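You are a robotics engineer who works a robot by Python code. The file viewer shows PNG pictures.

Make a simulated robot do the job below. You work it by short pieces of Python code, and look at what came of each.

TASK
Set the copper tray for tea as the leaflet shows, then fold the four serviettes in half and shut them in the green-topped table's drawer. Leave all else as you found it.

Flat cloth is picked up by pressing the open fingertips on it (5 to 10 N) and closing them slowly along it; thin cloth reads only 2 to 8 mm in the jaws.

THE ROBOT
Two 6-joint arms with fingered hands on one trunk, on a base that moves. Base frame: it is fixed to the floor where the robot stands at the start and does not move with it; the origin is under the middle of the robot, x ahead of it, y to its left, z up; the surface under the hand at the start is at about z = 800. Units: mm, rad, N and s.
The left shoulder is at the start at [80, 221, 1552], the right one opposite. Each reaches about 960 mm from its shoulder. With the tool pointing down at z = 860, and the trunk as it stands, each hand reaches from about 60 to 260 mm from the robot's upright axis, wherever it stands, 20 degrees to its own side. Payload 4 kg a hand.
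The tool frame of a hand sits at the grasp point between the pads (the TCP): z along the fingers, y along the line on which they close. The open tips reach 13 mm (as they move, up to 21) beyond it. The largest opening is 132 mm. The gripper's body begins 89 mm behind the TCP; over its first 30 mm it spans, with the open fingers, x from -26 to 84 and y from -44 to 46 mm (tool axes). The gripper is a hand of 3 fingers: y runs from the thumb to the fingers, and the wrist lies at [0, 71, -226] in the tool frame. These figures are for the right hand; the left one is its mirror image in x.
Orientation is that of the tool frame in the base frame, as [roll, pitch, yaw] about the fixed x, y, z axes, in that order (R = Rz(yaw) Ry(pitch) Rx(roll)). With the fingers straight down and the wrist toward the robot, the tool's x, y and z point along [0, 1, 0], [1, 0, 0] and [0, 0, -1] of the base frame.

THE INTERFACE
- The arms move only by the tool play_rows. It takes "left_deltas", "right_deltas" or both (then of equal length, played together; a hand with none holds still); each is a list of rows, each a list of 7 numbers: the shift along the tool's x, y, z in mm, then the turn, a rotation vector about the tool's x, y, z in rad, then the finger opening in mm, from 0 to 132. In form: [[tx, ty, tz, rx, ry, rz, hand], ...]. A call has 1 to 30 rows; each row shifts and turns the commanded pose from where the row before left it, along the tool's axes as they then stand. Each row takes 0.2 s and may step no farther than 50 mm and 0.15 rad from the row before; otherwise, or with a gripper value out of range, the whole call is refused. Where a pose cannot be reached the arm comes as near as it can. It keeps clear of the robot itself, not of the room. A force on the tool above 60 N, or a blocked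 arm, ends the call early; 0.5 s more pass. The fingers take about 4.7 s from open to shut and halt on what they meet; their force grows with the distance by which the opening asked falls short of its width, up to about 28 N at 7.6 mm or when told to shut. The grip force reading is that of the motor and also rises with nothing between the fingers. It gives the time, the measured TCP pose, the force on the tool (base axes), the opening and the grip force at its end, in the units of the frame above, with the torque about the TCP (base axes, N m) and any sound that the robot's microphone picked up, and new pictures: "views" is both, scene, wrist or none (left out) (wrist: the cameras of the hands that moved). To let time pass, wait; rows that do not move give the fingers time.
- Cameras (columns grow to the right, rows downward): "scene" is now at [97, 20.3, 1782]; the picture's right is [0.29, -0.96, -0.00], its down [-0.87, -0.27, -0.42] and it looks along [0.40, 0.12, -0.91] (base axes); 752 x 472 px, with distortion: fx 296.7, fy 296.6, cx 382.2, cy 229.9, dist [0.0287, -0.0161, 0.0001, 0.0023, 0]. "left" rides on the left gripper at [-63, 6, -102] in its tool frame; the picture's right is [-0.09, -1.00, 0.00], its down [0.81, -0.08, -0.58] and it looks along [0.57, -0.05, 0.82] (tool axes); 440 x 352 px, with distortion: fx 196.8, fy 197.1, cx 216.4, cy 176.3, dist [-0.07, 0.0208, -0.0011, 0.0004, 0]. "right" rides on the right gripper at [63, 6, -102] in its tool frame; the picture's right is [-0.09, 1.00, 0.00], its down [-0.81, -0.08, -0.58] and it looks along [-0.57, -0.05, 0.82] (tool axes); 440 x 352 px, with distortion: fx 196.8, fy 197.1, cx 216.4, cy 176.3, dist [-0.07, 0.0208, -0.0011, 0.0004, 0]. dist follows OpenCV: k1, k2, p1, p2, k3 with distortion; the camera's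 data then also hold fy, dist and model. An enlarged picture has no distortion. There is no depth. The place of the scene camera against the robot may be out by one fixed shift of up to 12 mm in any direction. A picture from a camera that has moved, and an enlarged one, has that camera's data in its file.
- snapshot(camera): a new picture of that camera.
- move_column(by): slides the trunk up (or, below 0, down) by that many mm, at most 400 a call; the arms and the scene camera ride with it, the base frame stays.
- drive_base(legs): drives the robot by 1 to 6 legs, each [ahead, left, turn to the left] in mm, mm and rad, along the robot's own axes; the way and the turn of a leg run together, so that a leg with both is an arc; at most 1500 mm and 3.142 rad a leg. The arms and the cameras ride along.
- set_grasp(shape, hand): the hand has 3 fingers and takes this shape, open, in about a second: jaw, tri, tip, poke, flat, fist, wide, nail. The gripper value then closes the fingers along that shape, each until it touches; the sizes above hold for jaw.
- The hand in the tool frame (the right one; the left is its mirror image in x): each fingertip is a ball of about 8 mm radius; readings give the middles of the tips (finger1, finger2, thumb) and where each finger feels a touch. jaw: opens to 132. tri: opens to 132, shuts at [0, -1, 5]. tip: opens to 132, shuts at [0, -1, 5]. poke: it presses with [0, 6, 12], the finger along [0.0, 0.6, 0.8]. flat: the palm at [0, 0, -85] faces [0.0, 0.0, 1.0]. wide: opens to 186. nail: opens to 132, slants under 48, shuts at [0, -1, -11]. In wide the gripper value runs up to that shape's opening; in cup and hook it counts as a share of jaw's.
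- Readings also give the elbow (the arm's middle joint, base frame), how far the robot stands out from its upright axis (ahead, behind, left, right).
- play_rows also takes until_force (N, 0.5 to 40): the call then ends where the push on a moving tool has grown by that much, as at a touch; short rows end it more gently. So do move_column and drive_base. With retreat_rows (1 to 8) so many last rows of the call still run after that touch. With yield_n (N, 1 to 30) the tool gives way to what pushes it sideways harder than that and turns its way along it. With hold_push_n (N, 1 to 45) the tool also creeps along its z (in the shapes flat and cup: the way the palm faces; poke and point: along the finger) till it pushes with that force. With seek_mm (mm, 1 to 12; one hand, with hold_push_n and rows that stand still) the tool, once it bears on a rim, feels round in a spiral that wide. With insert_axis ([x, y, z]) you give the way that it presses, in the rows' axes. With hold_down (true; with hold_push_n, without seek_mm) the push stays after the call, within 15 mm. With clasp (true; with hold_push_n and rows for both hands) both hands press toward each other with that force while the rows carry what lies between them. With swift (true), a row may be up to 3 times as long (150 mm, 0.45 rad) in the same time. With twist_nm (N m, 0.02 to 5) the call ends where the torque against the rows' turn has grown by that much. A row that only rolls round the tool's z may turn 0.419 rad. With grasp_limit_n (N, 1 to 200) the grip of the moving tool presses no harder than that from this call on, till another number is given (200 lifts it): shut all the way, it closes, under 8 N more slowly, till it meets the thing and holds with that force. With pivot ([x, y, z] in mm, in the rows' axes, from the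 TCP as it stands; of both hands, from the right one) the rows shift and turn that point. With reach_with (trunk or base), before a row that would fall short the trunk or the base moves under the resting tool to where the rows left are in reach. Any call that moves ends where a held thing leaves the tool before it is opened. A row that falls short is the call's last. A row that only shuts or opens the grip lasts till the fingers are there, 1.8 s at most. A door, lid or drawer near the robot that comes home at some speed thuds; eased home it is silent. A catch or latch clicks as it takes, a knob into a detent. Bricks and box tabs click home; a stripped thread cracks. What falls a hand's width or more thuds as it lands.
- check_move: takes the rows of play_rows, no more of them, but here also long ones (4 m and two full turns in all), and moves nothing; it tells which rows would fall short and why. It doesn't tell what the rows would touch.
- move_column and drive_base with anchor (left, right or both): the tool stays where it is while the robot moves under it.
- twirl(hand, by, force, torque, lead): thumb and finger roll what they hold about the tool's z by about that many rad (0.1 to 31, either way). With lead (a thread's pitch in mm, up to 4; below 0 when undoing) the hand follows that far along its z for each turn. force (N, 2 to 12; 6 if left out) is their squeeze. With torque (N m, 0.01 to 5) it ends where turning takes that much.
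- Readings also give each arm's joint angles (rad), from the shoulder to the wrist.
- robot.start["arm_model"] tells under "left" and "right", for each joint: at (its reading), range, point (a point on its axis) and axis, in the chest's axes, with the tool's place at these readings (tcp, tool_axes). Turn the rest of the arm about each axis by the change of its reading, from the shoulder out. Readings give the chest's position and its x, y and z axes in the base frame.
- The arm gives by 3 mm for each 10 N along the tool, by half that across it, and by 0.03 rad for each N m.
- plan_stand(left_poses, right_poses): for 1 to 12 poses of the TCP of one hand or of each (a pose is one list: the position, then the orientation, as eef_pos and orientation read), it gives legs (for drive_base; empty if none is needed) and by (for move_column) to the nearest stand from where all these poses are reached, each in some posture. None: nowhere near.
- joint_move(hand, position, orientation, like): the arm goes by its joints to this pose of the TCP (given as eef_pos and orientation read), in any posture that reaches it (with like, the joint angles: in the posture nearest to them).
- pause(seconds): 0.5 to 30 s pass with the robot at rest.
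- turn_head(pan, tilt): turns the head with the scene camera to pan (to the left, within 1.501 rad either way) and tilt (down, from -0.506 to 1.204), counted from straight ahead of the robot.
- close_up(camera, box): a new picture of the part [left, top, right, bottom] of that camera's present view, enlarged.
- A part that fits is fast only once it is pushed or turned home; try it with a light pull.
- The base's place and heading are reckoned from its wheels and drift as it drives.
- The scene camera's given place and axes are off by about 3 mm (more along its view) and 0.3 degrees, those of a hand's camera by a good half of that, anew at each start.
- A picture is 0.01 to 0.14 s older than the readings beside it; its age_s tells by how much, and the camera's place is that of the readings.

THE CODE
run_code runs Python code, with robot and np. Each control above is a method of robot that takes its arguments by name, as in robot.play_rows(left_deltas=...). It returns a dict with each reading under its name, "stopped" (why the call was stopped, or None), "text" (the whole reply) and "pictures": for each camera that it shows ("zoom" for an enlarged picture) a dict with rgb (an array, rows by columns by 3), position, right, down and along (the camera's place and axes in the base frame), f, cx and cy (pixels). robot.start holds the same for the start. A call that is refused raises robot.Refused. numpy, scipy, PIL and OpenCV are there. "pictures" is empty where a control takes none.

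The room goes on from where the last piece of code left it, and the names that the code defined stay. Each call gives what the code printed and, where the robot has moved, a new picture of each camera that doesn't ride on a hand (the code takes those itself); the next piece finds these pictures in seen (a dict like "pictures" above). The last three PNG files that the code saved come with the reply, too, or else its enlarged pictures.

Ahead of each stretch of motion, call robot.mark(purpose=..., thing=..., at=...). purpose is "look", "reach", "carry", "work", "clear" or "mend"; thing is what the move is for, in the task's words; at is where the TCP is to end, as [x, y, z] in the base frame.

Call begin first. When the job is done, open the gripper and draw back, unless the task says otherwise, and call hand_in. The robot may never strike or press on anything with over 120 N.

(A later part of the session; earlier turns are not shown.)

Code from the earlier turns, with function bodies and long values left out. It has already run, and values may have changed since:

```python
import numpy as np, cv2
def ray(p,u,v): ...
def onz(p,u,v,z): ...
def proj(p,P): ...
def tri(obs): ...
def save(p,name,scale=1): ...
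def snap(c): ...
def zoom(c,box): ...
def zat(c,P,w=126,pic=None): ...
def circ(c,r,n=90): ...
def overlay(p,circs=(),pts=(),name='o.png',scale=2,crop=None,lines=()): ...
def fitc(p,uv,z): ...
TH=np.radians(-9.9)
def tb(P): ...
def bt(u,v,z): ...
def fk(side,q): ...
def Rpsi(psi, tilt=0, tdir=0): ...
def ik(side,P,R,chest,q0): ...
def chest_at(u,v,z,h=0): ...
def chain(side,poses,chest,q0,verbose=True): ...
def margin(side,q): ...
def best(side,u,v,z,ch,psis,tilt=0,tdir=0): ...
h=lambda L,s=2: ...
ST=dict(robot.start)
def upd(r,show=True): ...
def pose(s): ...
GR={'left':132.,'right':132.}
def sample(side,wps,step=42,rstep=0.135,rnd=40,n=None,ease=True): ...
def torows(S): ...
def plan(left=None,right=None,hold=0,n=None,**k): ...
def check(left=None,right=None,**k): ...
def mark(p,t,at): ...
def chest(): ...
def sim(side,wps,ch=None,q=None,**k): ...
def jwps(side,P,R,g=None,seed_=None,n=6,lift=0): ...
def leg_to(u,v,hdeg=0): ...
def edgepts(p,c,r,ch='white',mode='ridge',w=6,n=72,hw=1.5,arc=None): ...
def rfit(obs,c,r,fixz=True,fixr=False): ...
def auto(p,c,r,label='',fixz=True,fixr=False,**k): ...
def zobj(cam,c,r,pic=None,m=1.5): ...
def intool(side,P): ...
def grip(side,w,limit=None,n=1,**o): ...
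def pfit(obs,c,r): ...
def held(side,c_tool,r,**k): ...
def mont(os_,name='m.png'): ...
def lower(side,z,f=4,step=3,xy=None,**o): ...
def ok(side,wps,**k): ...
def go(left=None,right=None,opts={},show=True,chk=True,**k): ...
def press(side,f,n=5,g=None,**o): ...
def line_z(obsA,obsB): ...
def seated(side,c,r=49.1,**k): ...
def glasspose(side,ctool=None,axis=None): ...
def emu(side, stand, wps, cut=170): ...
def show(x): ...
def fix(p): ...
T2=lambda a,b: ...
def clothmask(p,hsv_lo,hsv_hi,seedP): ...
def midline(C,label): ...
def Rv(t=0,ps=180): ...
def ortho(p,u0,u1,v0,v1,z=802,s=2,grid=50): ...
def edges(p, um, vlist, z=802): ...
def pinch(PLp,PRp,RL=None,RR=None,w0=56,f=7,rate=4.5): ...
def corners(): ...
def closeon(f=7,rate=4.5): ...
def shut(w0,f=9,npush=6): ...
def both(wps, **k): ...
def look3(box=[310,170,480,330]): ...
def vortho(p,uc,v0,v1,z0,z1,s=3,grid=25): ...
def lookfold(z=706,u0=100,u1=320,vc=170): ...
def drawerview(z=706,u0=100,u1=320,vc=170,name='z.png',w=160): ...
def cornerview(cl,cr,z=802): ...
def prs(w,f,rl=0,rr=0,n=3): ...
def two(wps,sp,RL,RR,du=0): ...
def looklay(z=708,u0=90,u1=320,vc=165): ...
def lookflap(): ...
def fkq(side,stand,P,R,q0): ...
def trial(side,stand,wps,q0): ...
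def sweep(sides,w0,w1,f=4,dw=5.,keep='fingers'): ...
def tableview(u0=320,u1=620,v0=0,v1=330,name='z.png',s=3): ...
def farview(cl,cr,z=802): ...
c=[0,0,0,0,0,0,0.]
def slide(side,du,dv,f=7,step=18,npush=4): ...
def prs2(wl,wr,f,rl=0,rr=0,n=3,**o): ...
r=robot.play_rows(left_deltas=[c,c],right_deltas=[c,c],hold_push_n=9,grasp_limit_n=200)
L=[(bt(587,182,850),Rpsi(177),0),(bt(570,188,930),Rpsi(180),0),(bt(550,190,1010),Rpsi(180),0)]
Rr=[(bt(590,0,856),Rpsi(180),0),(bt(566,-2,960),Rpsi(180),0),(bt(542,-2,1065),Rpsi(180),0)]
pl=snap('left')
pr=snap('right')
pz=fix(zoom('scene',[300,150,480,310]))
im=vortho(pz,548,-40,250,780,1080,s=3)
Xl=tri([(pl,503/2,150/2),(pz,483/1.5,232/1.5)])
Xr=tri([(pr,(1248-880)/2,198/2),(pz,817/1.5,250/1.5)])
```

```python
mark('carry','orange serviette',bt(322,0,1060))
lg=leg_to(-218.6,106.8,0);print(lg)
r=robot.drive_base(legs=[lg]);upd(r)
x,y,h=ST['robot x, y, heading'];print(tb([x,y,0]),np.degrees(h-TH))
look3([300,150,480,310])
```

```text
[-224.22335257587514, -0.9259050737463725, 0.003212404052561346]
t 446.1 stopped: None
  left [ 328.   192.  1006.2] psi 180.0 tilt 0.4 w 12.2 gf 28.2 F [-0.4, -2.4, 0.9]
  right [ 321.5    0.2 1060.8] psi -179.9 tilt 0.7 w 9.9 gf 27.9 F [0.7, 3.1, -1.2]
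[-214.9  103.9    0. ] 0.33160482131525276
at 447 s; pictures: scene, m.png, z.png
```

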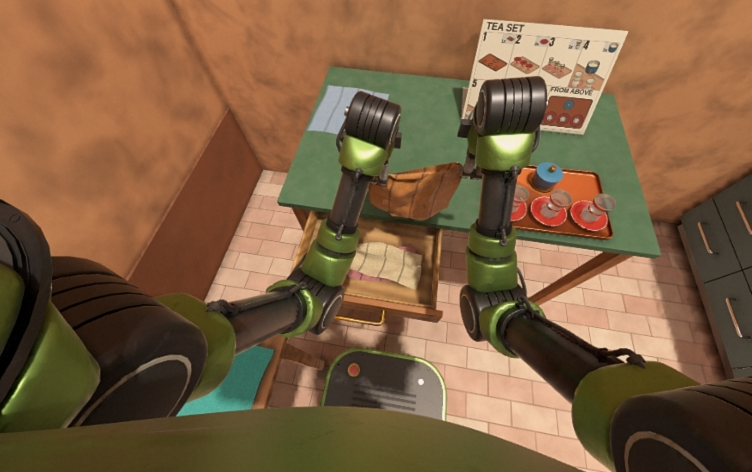

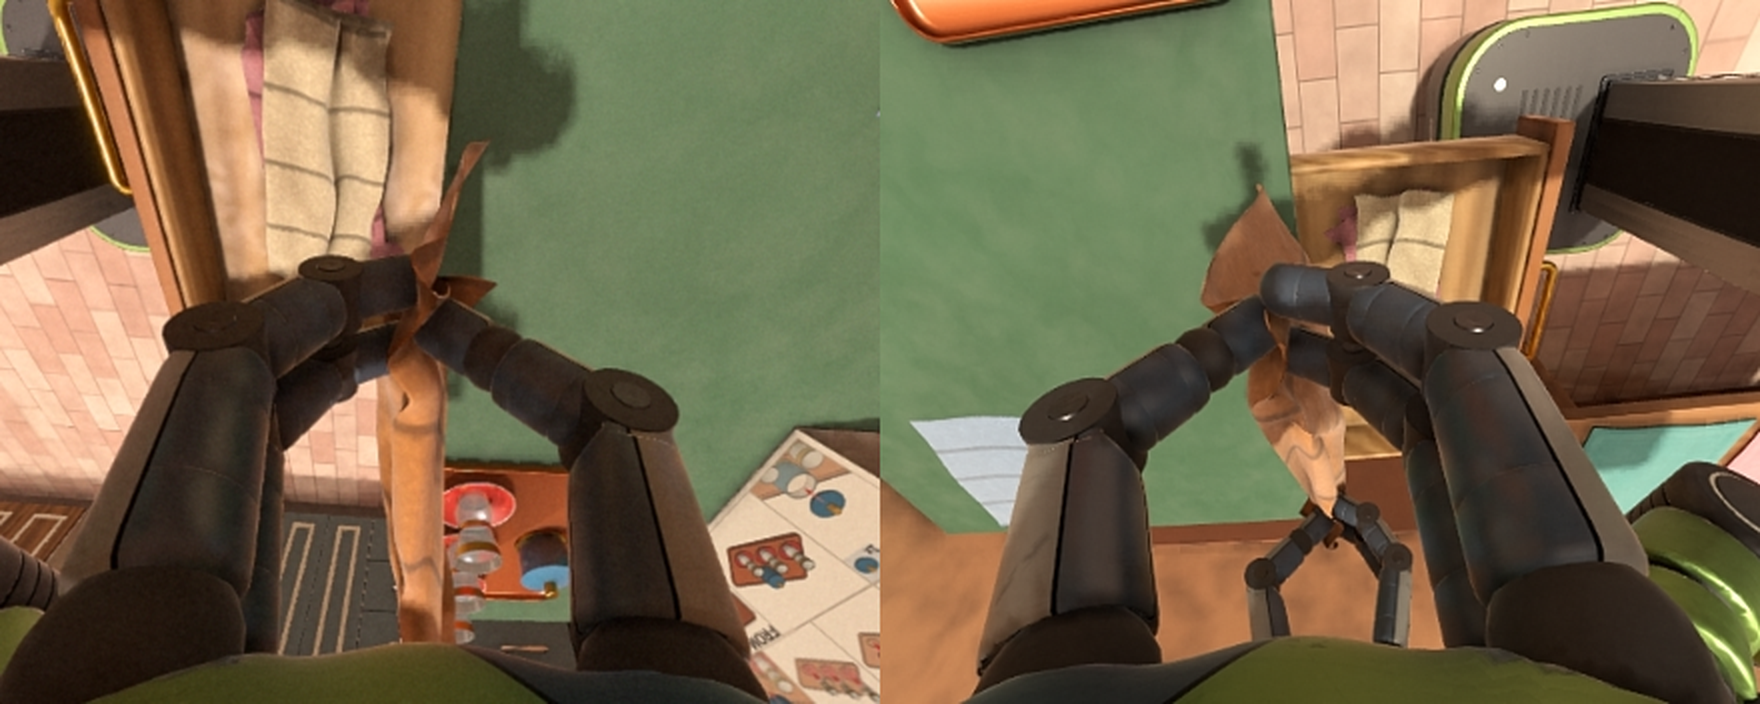

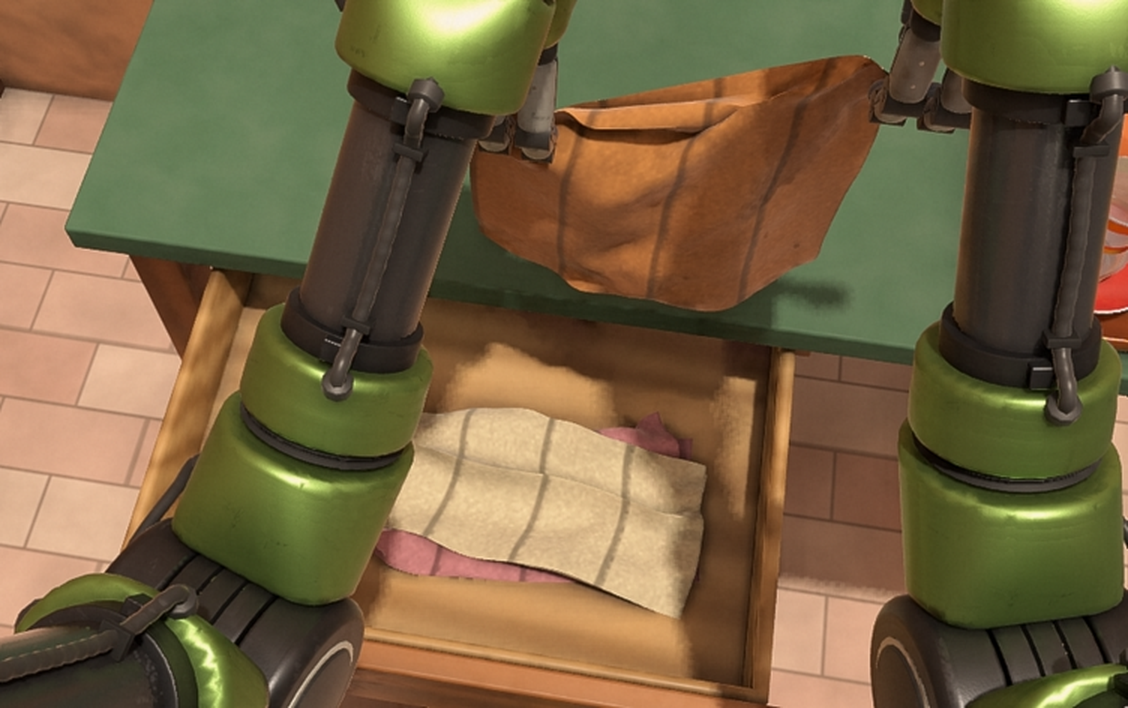

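```python
drawerview(712,100,340,178,'z.png',w=170)
pl=snap('left');pr=snap('right')
a=zoom('left',[90,0,240,150])['rgb'];b=zoom('right',[200,70,310,170])['rgb']
save(a,'m.png',2.5);save(b,'o.png',2.5)
```

```text
at 448 s; pictures: z.png, m.png, o.png
```

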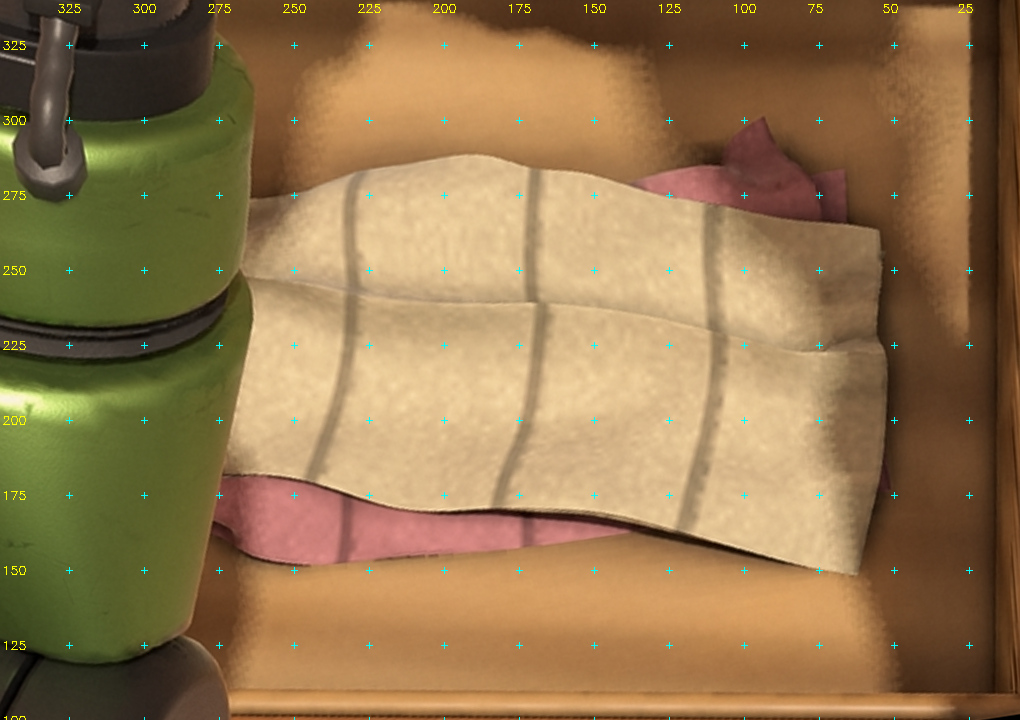

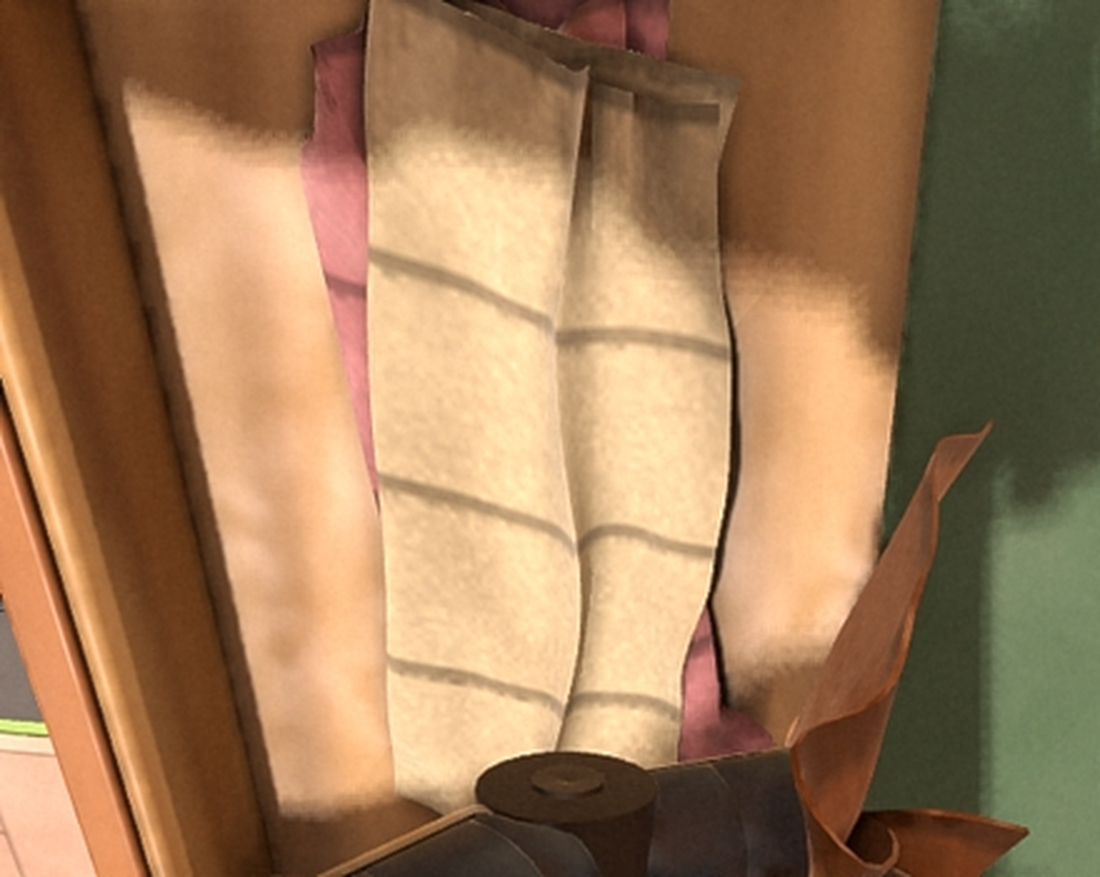

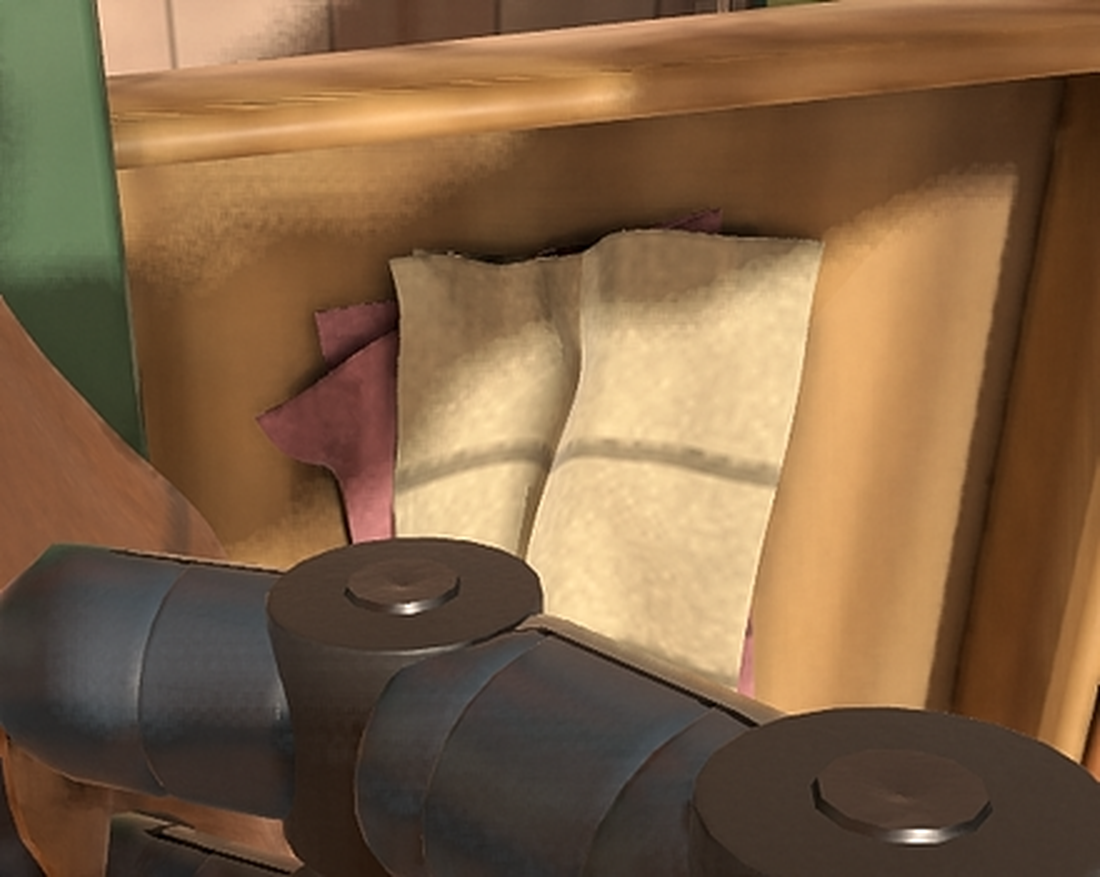

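```python
mark('carry','orange serviette',bt(272,80,975))
L=[(bt(282,245,995),Rpsi(180),0),(bt(274,268,935),Rpsi(180),0)]
Rr=[(bt(276,57,1040),Rpsi(180),0),(bt(270,79,975),Rpsi(180),0)]
go(L,Rr,step=22,hold=3)
look3([300,170,480,330])
```

```text
t 450.9 stopped: None
  left [273.1 268.3 935. ] psi -179.9 tilt 0.2 w 12.2 gf 27.9 F [-0.5, 0.2, 0.6]
  right [269.1  79.9 975.2] psi -179.9 tilt 0.1 w 9.5 gf 27.7 F [0.1, -0.4, -0.2]
at 452 s; pictures: scene, m.png, z.png
```

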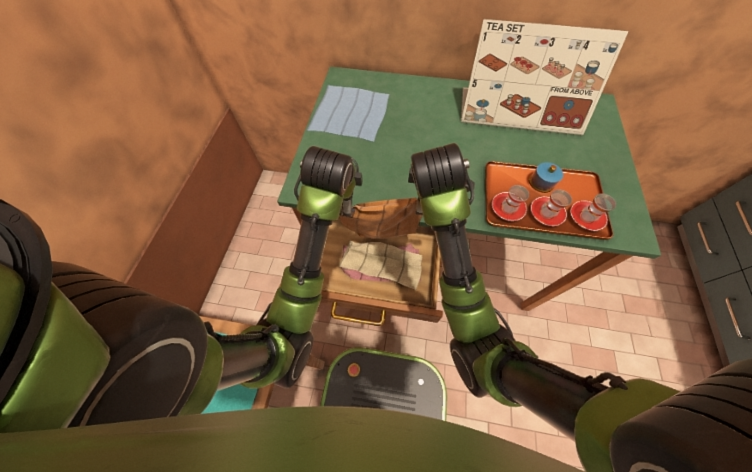

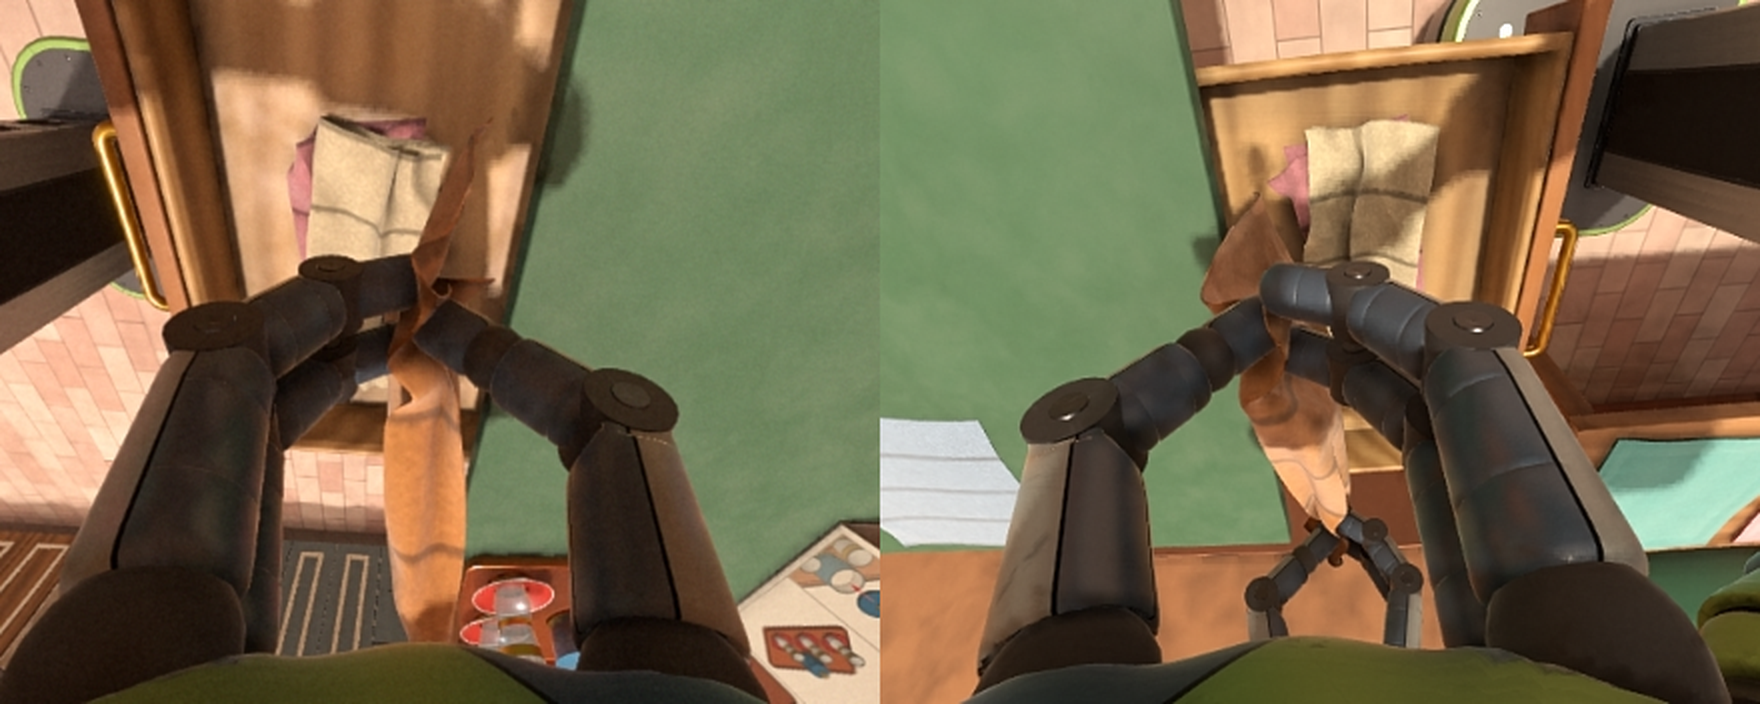

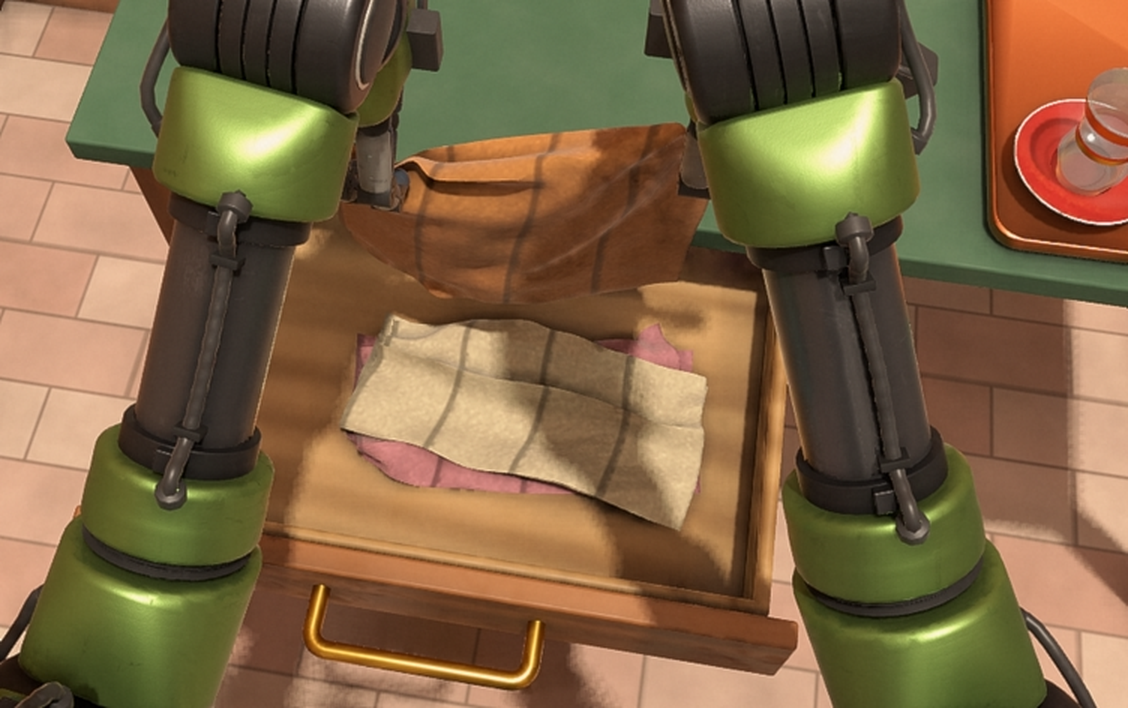

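```python
pl=snap('left');pr=snap('right');pz=fix(zoom('scene',[300,170,480,330]))
Xl=tri([(pl,492/2,118/2),(pz,342/1.5,212/1.5)]);print('BL',tb(Xl[0]),Xl[1])
Xr=tri([(pr,(1257-880)/2,192/2),(pz,679/1.5,282/1.5)]);print('BR',tb(Xr[0]),Xr[1])
# yellow's corners
for nm,o in dict(YLfar=[(pl,449/2,150/2),(pz,392/1.5,316/1.5)],YLnear=[(pl,322/2,116/2),(pz,340/1.5,427/1.5)],YRfar=[(pr,(1305-880)/2,127/2),(pz,707/1.5,377/1.5)],YRnear=[(pr,(1439-880)/2,126/2),(pz,682/1.5,530/1.5)]).items():
    X=tri(o);print(nm,tb(X[0]),X[1])
save(vortho(pz,275,30,330,700,1000,s=3),'o.png',1)
save(np.hstack([zoom('left',[140,40,270,160])['rgb'],zoom('right',[150,40,290,160])['rgb']]),'m.png',2)
```

```text
BL [297.9 319.  816.8] [2.1, 2.1]
BR [313.6  84.6 756.8] [0.6, 0.6]
YLfar [283.  290.  698.4] [0.8, 0.8]
YLnear [187.2 306.4 708.4] [1.2, 1.2]
YRfar [274.4  50.7 685.8] [1.7, 1.7]
YRnear [156.1  58.5 687.2] [0.6, 0.6]
at 452 s; pictures: o.png, m.png
```

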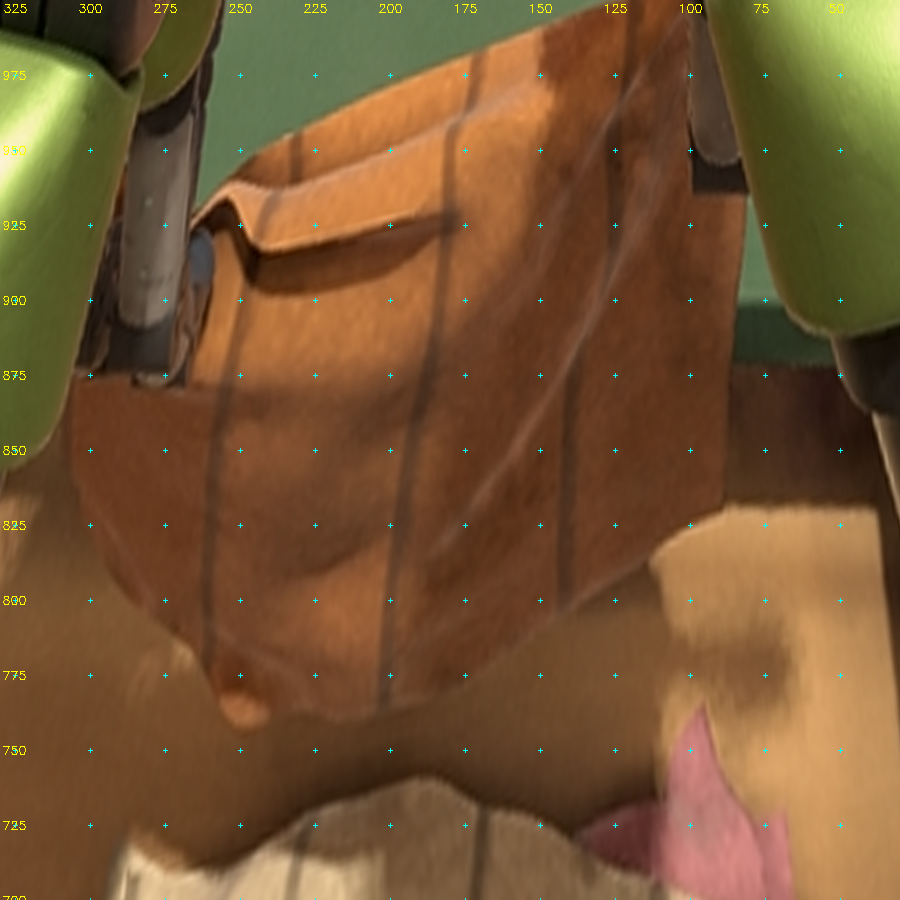

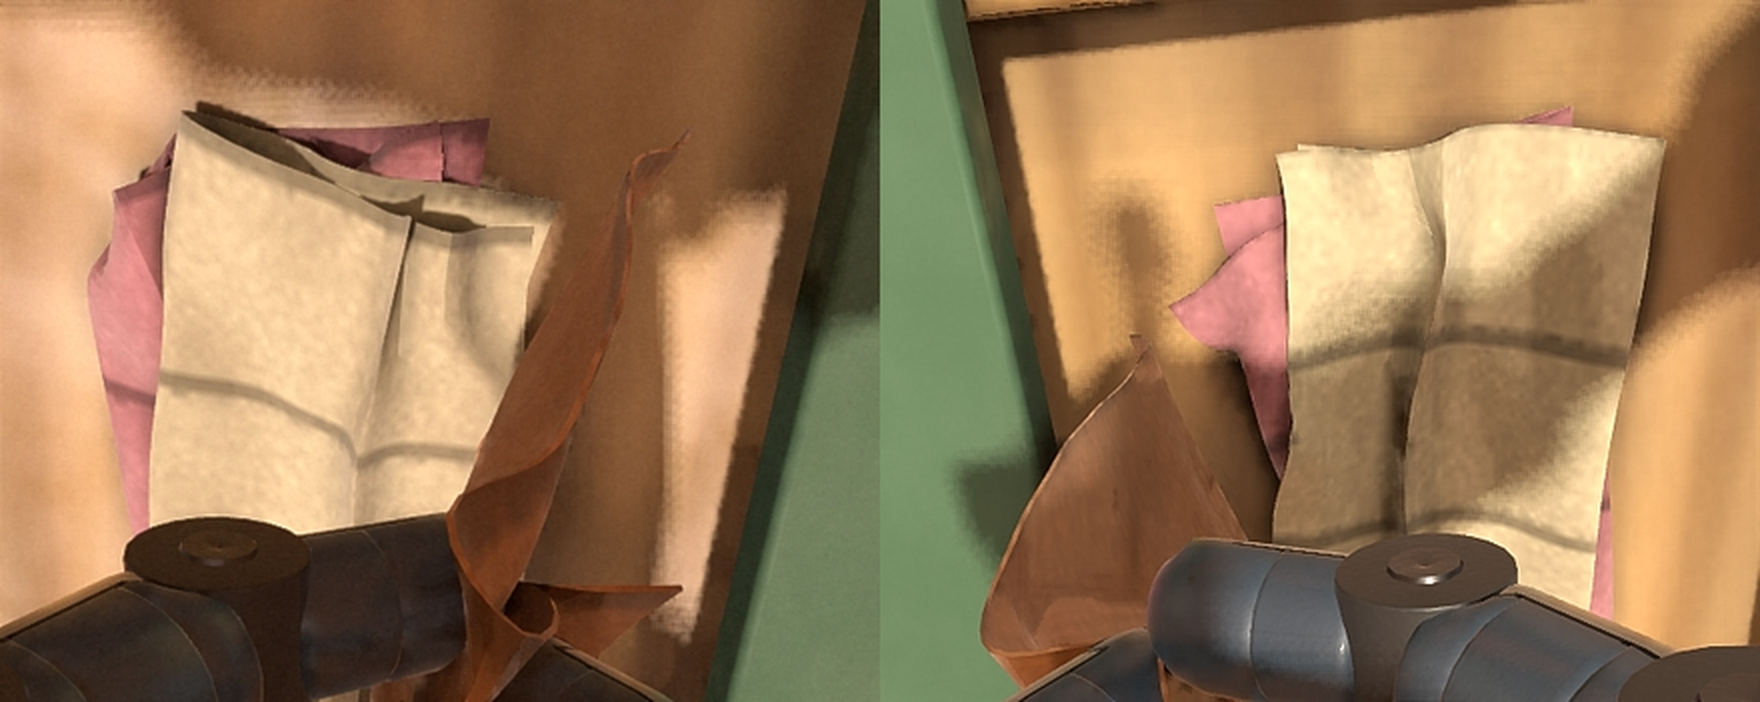

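```python
mark('work','orange serviette',bt(148,78,822))
L=[(bt(279,266,893),Rpsi(180),0),(bt(222,266,832),Rpsi(180,-3,0),0),(bt(152,266,776),Rpsi(180,-5,0),0)]
Rr=[(bt(276,77,936),Rpsi(180),0),(bt(219,77,880),Rpsi(180,-3,0),0),(bt(149,78,826),Rpsi(180,-5,0),0)]
check(L,Rr,step=14,rnd=25)
go(L,Rr,step=14,rnd=25,hold=2)
looklay(718,100,340,178)
```

```text
17 rows: every row is in reach
left fingertips at the last pose, as now bent (base frame): [[189.0, 249.0, 775.0], [182.0, 225.0, 774.0], [198.0, 235.0, 778.0]]
right fingertips at the last pose, as now bent (base frame): [[163.0, 38.0, 827.0], [168.0, 62.0, 824.0], [176.0, 48.0, 825.0]]
t 455.7 stopped: None
  left [152.4 265.5 776.5] psi -179.9 tilt 4.9 w 12.2 gf 28.0 F [-0.1, 0.1, 0.3]
  right [149.2  78.2 826.7] psi 180.0 tilt 5.1 w 9.5 gf 28.0 F [0.1, -0.3, 0.1]
at 456 s; pictures: scene, m.png, o.png, z.png
```

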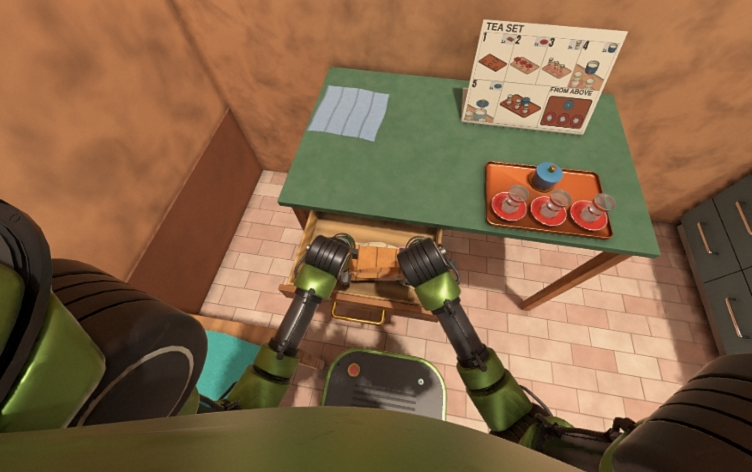

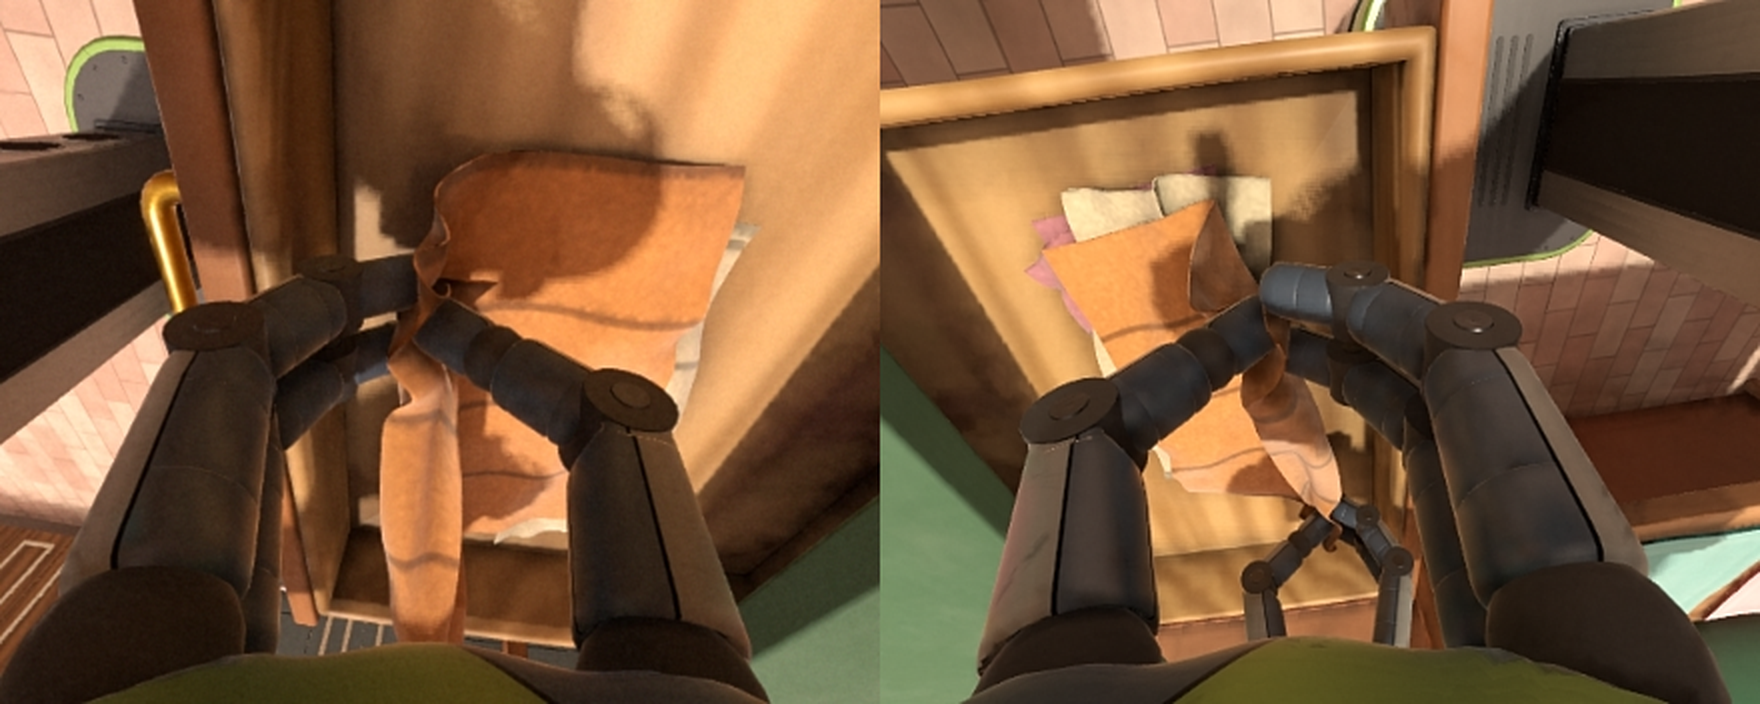

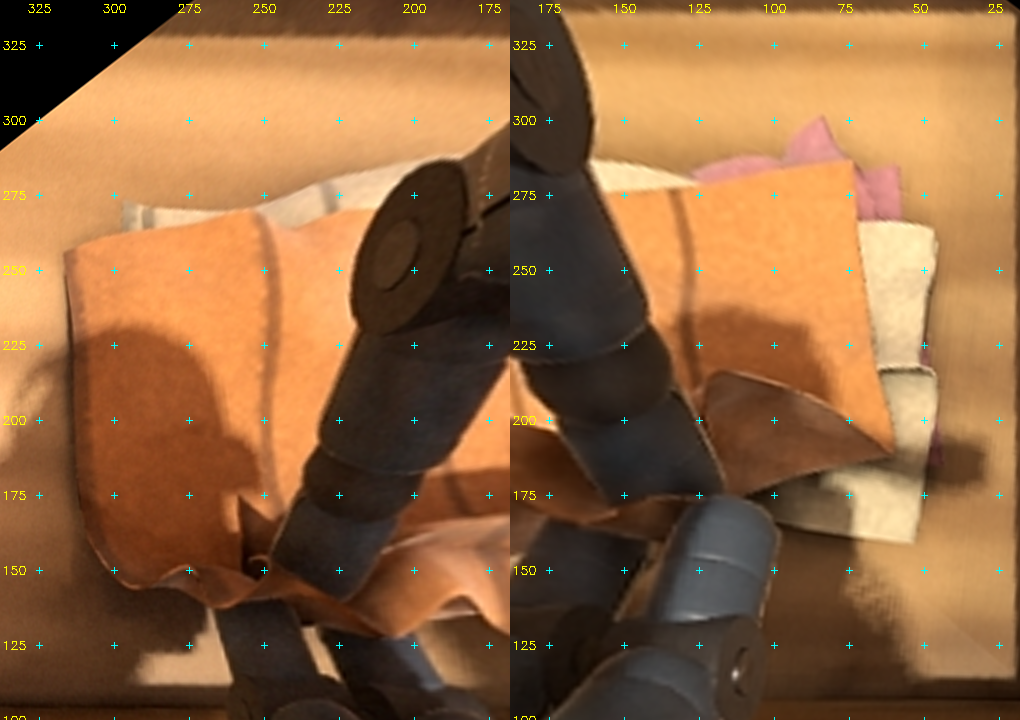

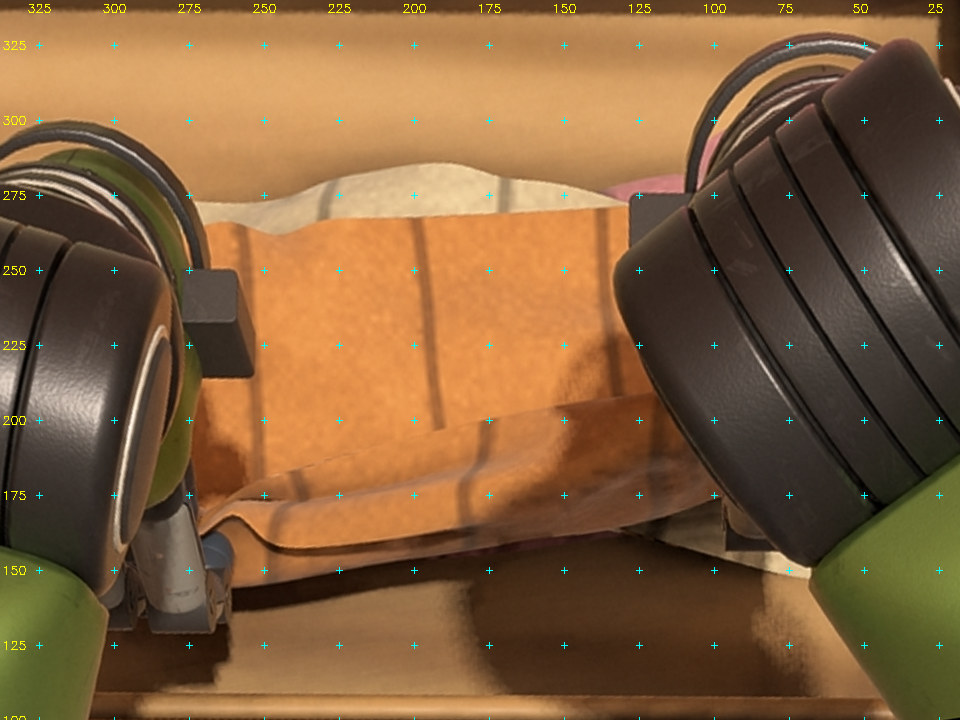

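```python
mark('work','orange serviette',bt(255,98,754))
L=[(bt(165,270,774),Rpsi(182,0,0),0),(bt(186,278,766),Rpsi(184,6,0),0),(bt(203,284,752),Rpsi(186,12,0),0)]
Rr=[(bt(186,85,812),Rpsi(182,2,0),0),(bt(226,93,788),Rpsi(184,9,0),0),(bt(254,98,756),Rpsi(186,15,0),0)]
check(L,Rr,step=12,rnd=20)
go(L,Rr,step=12,rnd=20,hold=2)
lookfold(725,100,340,190)
```

```text
12 rows: every row is in reach
left fingertips at the last pose, as now bent (base frame): [[241.0, 257.0, 748.0], [238.0, 233.0, 747.0], [250.0, 244.0, 754.0]]
right fingertips at the last pose, as now bent (base frame): [[271.0, 40.0, 759.0], [275.0, 64.0, 755.0], [283.0, 51.0, 759.0]]
t 458.7 stopped: None
  left [202.4 283.4 751.6] psi -174.1 tilt 11.9 w 11.9 gf 27.2 F [0.1, 0.0, 0.5]
  right [253.9  98.  755.9] psi -173.7 tilt 15.2 w 8.8 gf 27.3 F [0.0, 0.4, 0.4]
at 459 s; pictures: scene, m.png, o.png, z.png
```

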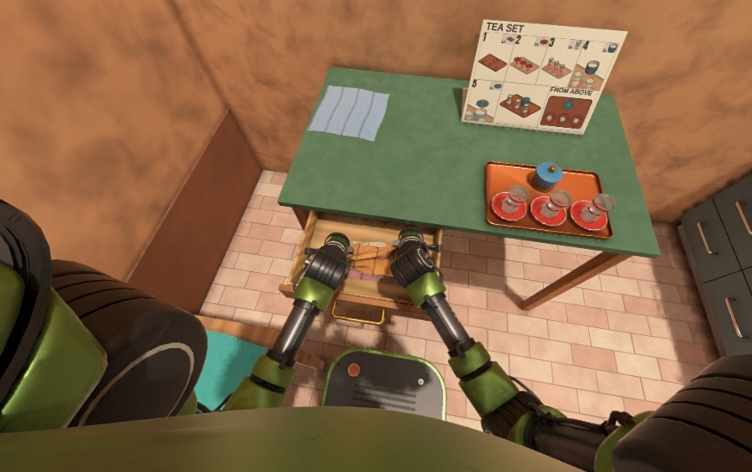

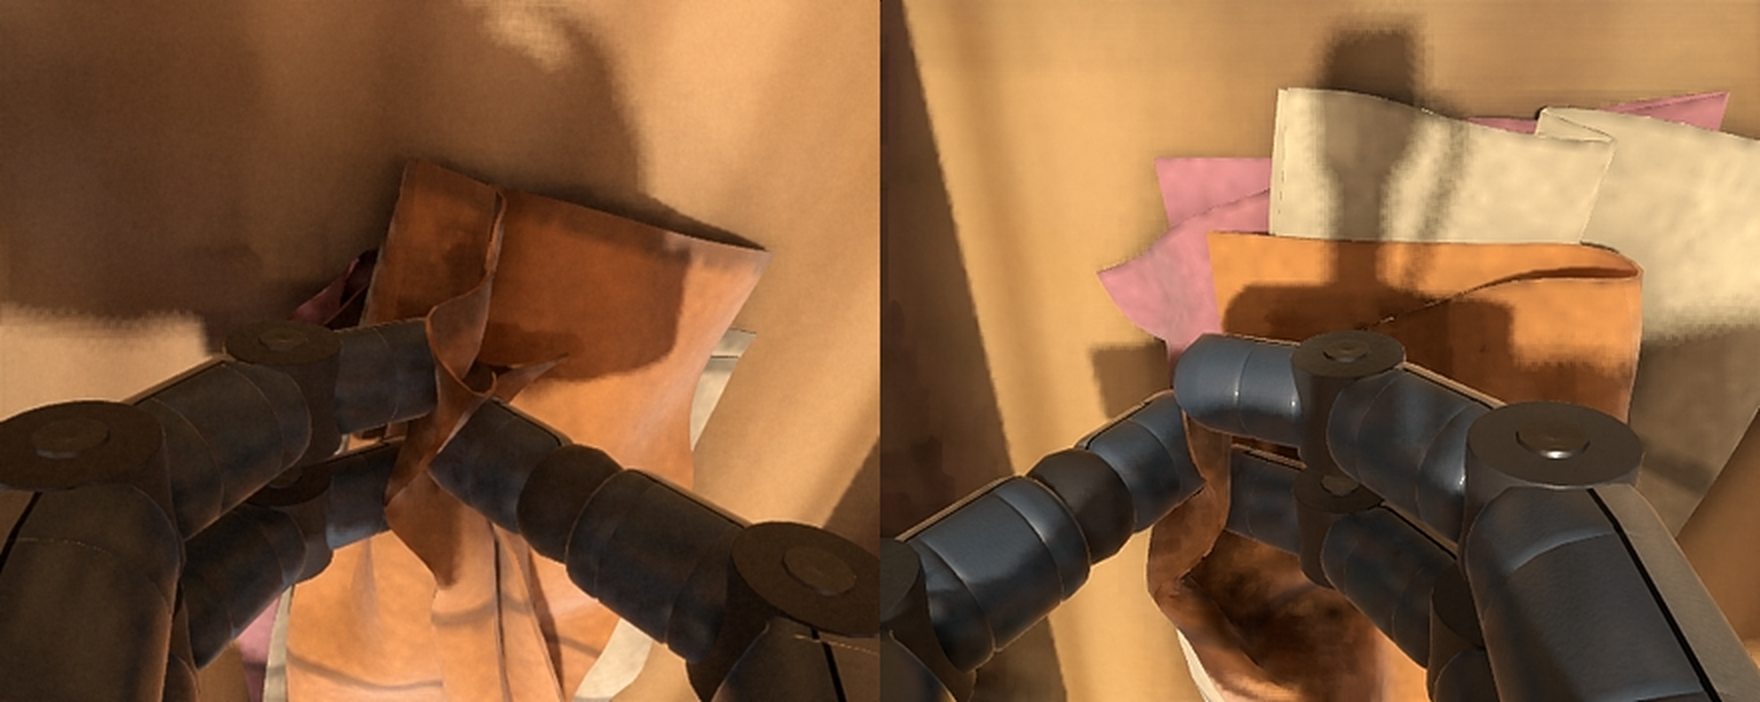

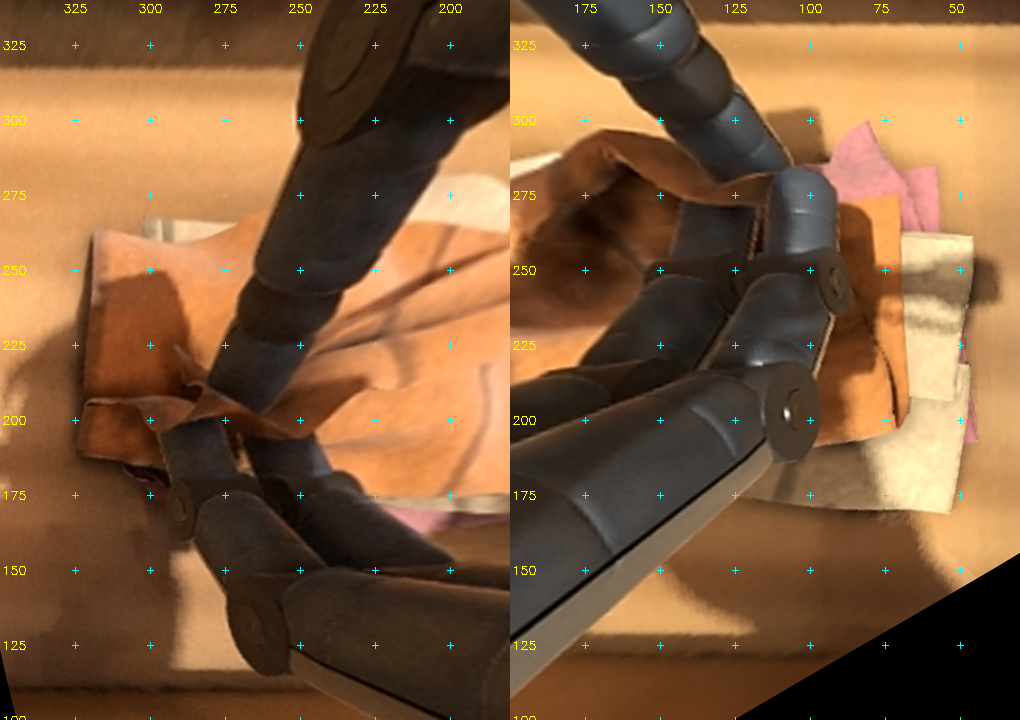

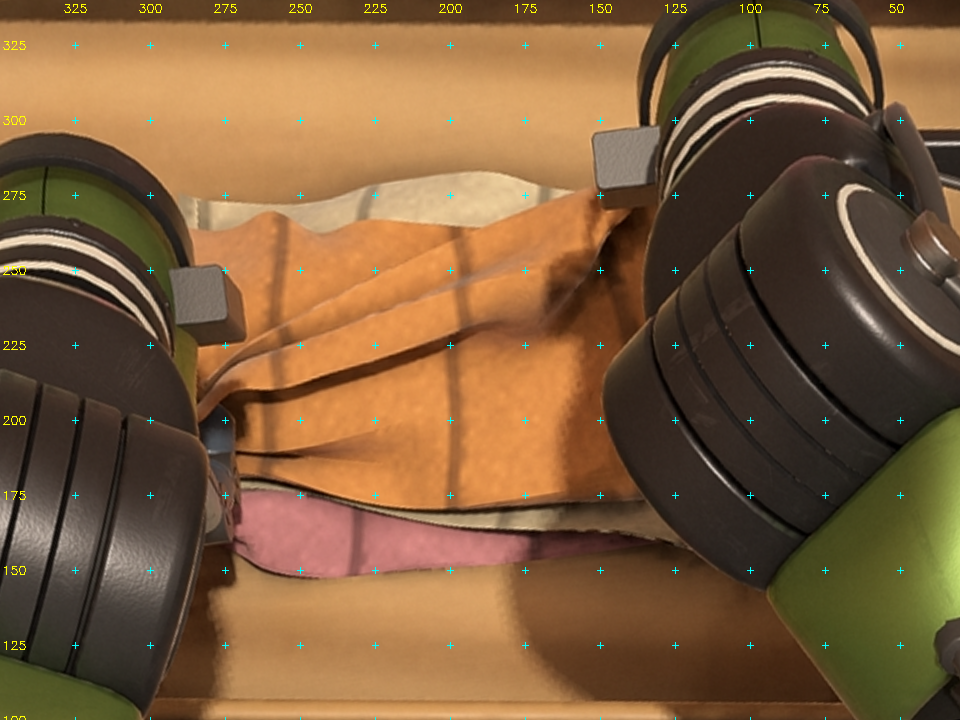

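```python
pl2=snap('left');pr2=snap('right')
save(np.hstack([pl2['rgb'],pr2['rgb']]),'m.png',2)
zl=zoom('left',[90,70,330,205]);zr=zoom('right',[110,70,350,205]);print(zl['rgb'].shape)
# pixel coords from the 2x mosaic of zooms
k=zl['rgb'].shape[1]/880
def zl_(x,y): return (zl,x*k,y*k)
def zr_(x,y): return (zr,(x-880)*k,y*k)
for nm,o in dict(YLfar=[(pl,449/2,150/2),zl_(755,334)],YRfar=[(pr,(1305-880)/2,127/2),zr_(1278,89)],PRlow=[(pr,(1284-880)/2,146/2),zr_(1156,157)],PRtop=[(pr,(1267-880)/2,182/2),zr_(1098,272)],PRnear=[(pr,(1409-880)/2,115/2),zr_(1729,92)]).items():
    X=tri(o);print(nm,tb(X[0]),X[1])
for z in (695,705,715,725):
    print(z,'BL',tb(onz(*zl_(768,250),z)),'FL',tb(onz(*zl_(411,160),z)),'BR',tb(onz(*zr_(1208,232),z)),'FR',tb(onz(*zr_(1641,268),z)))
```

```text
(351, 440, 3)
YLfar [283.8 292.3 705.6] [2.2, 2.2]
YRfar [274.1  50.3 675.1] [0.3, 0.3]
PRlow [292.5  60.7 706.5] [0.5, 0.5]
PRtop [312.2  88.9 701.7] [0.0, 0.0]
PRnear [182.8  47.1 687.5] [0.2, 0.2]
695 BL [285.7 312.2 695. ] FL [194.6 318.8 695. ] BR [285.5  78.9 695. ] FR [190.   78.5 695. ]
705 BL [278.1 314.5 705. ] FL [192.9 320.6 705. ] BR [281.9  76.1 705. ] FR [192.3  75.8 705. ]
715 BL [270.4 316.7 715. ] FL [191.1 322.4 715. ] BR [278.3  73.4 715. ] FR [194.7  73.  715. ]
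725 BL [262.8 319.  725. ] FL [189.4 324.3 725. ] BR [274.7  70.6 725. ] FR [197.   70.3 725. ]
at 459 s; pictures: m.png
```

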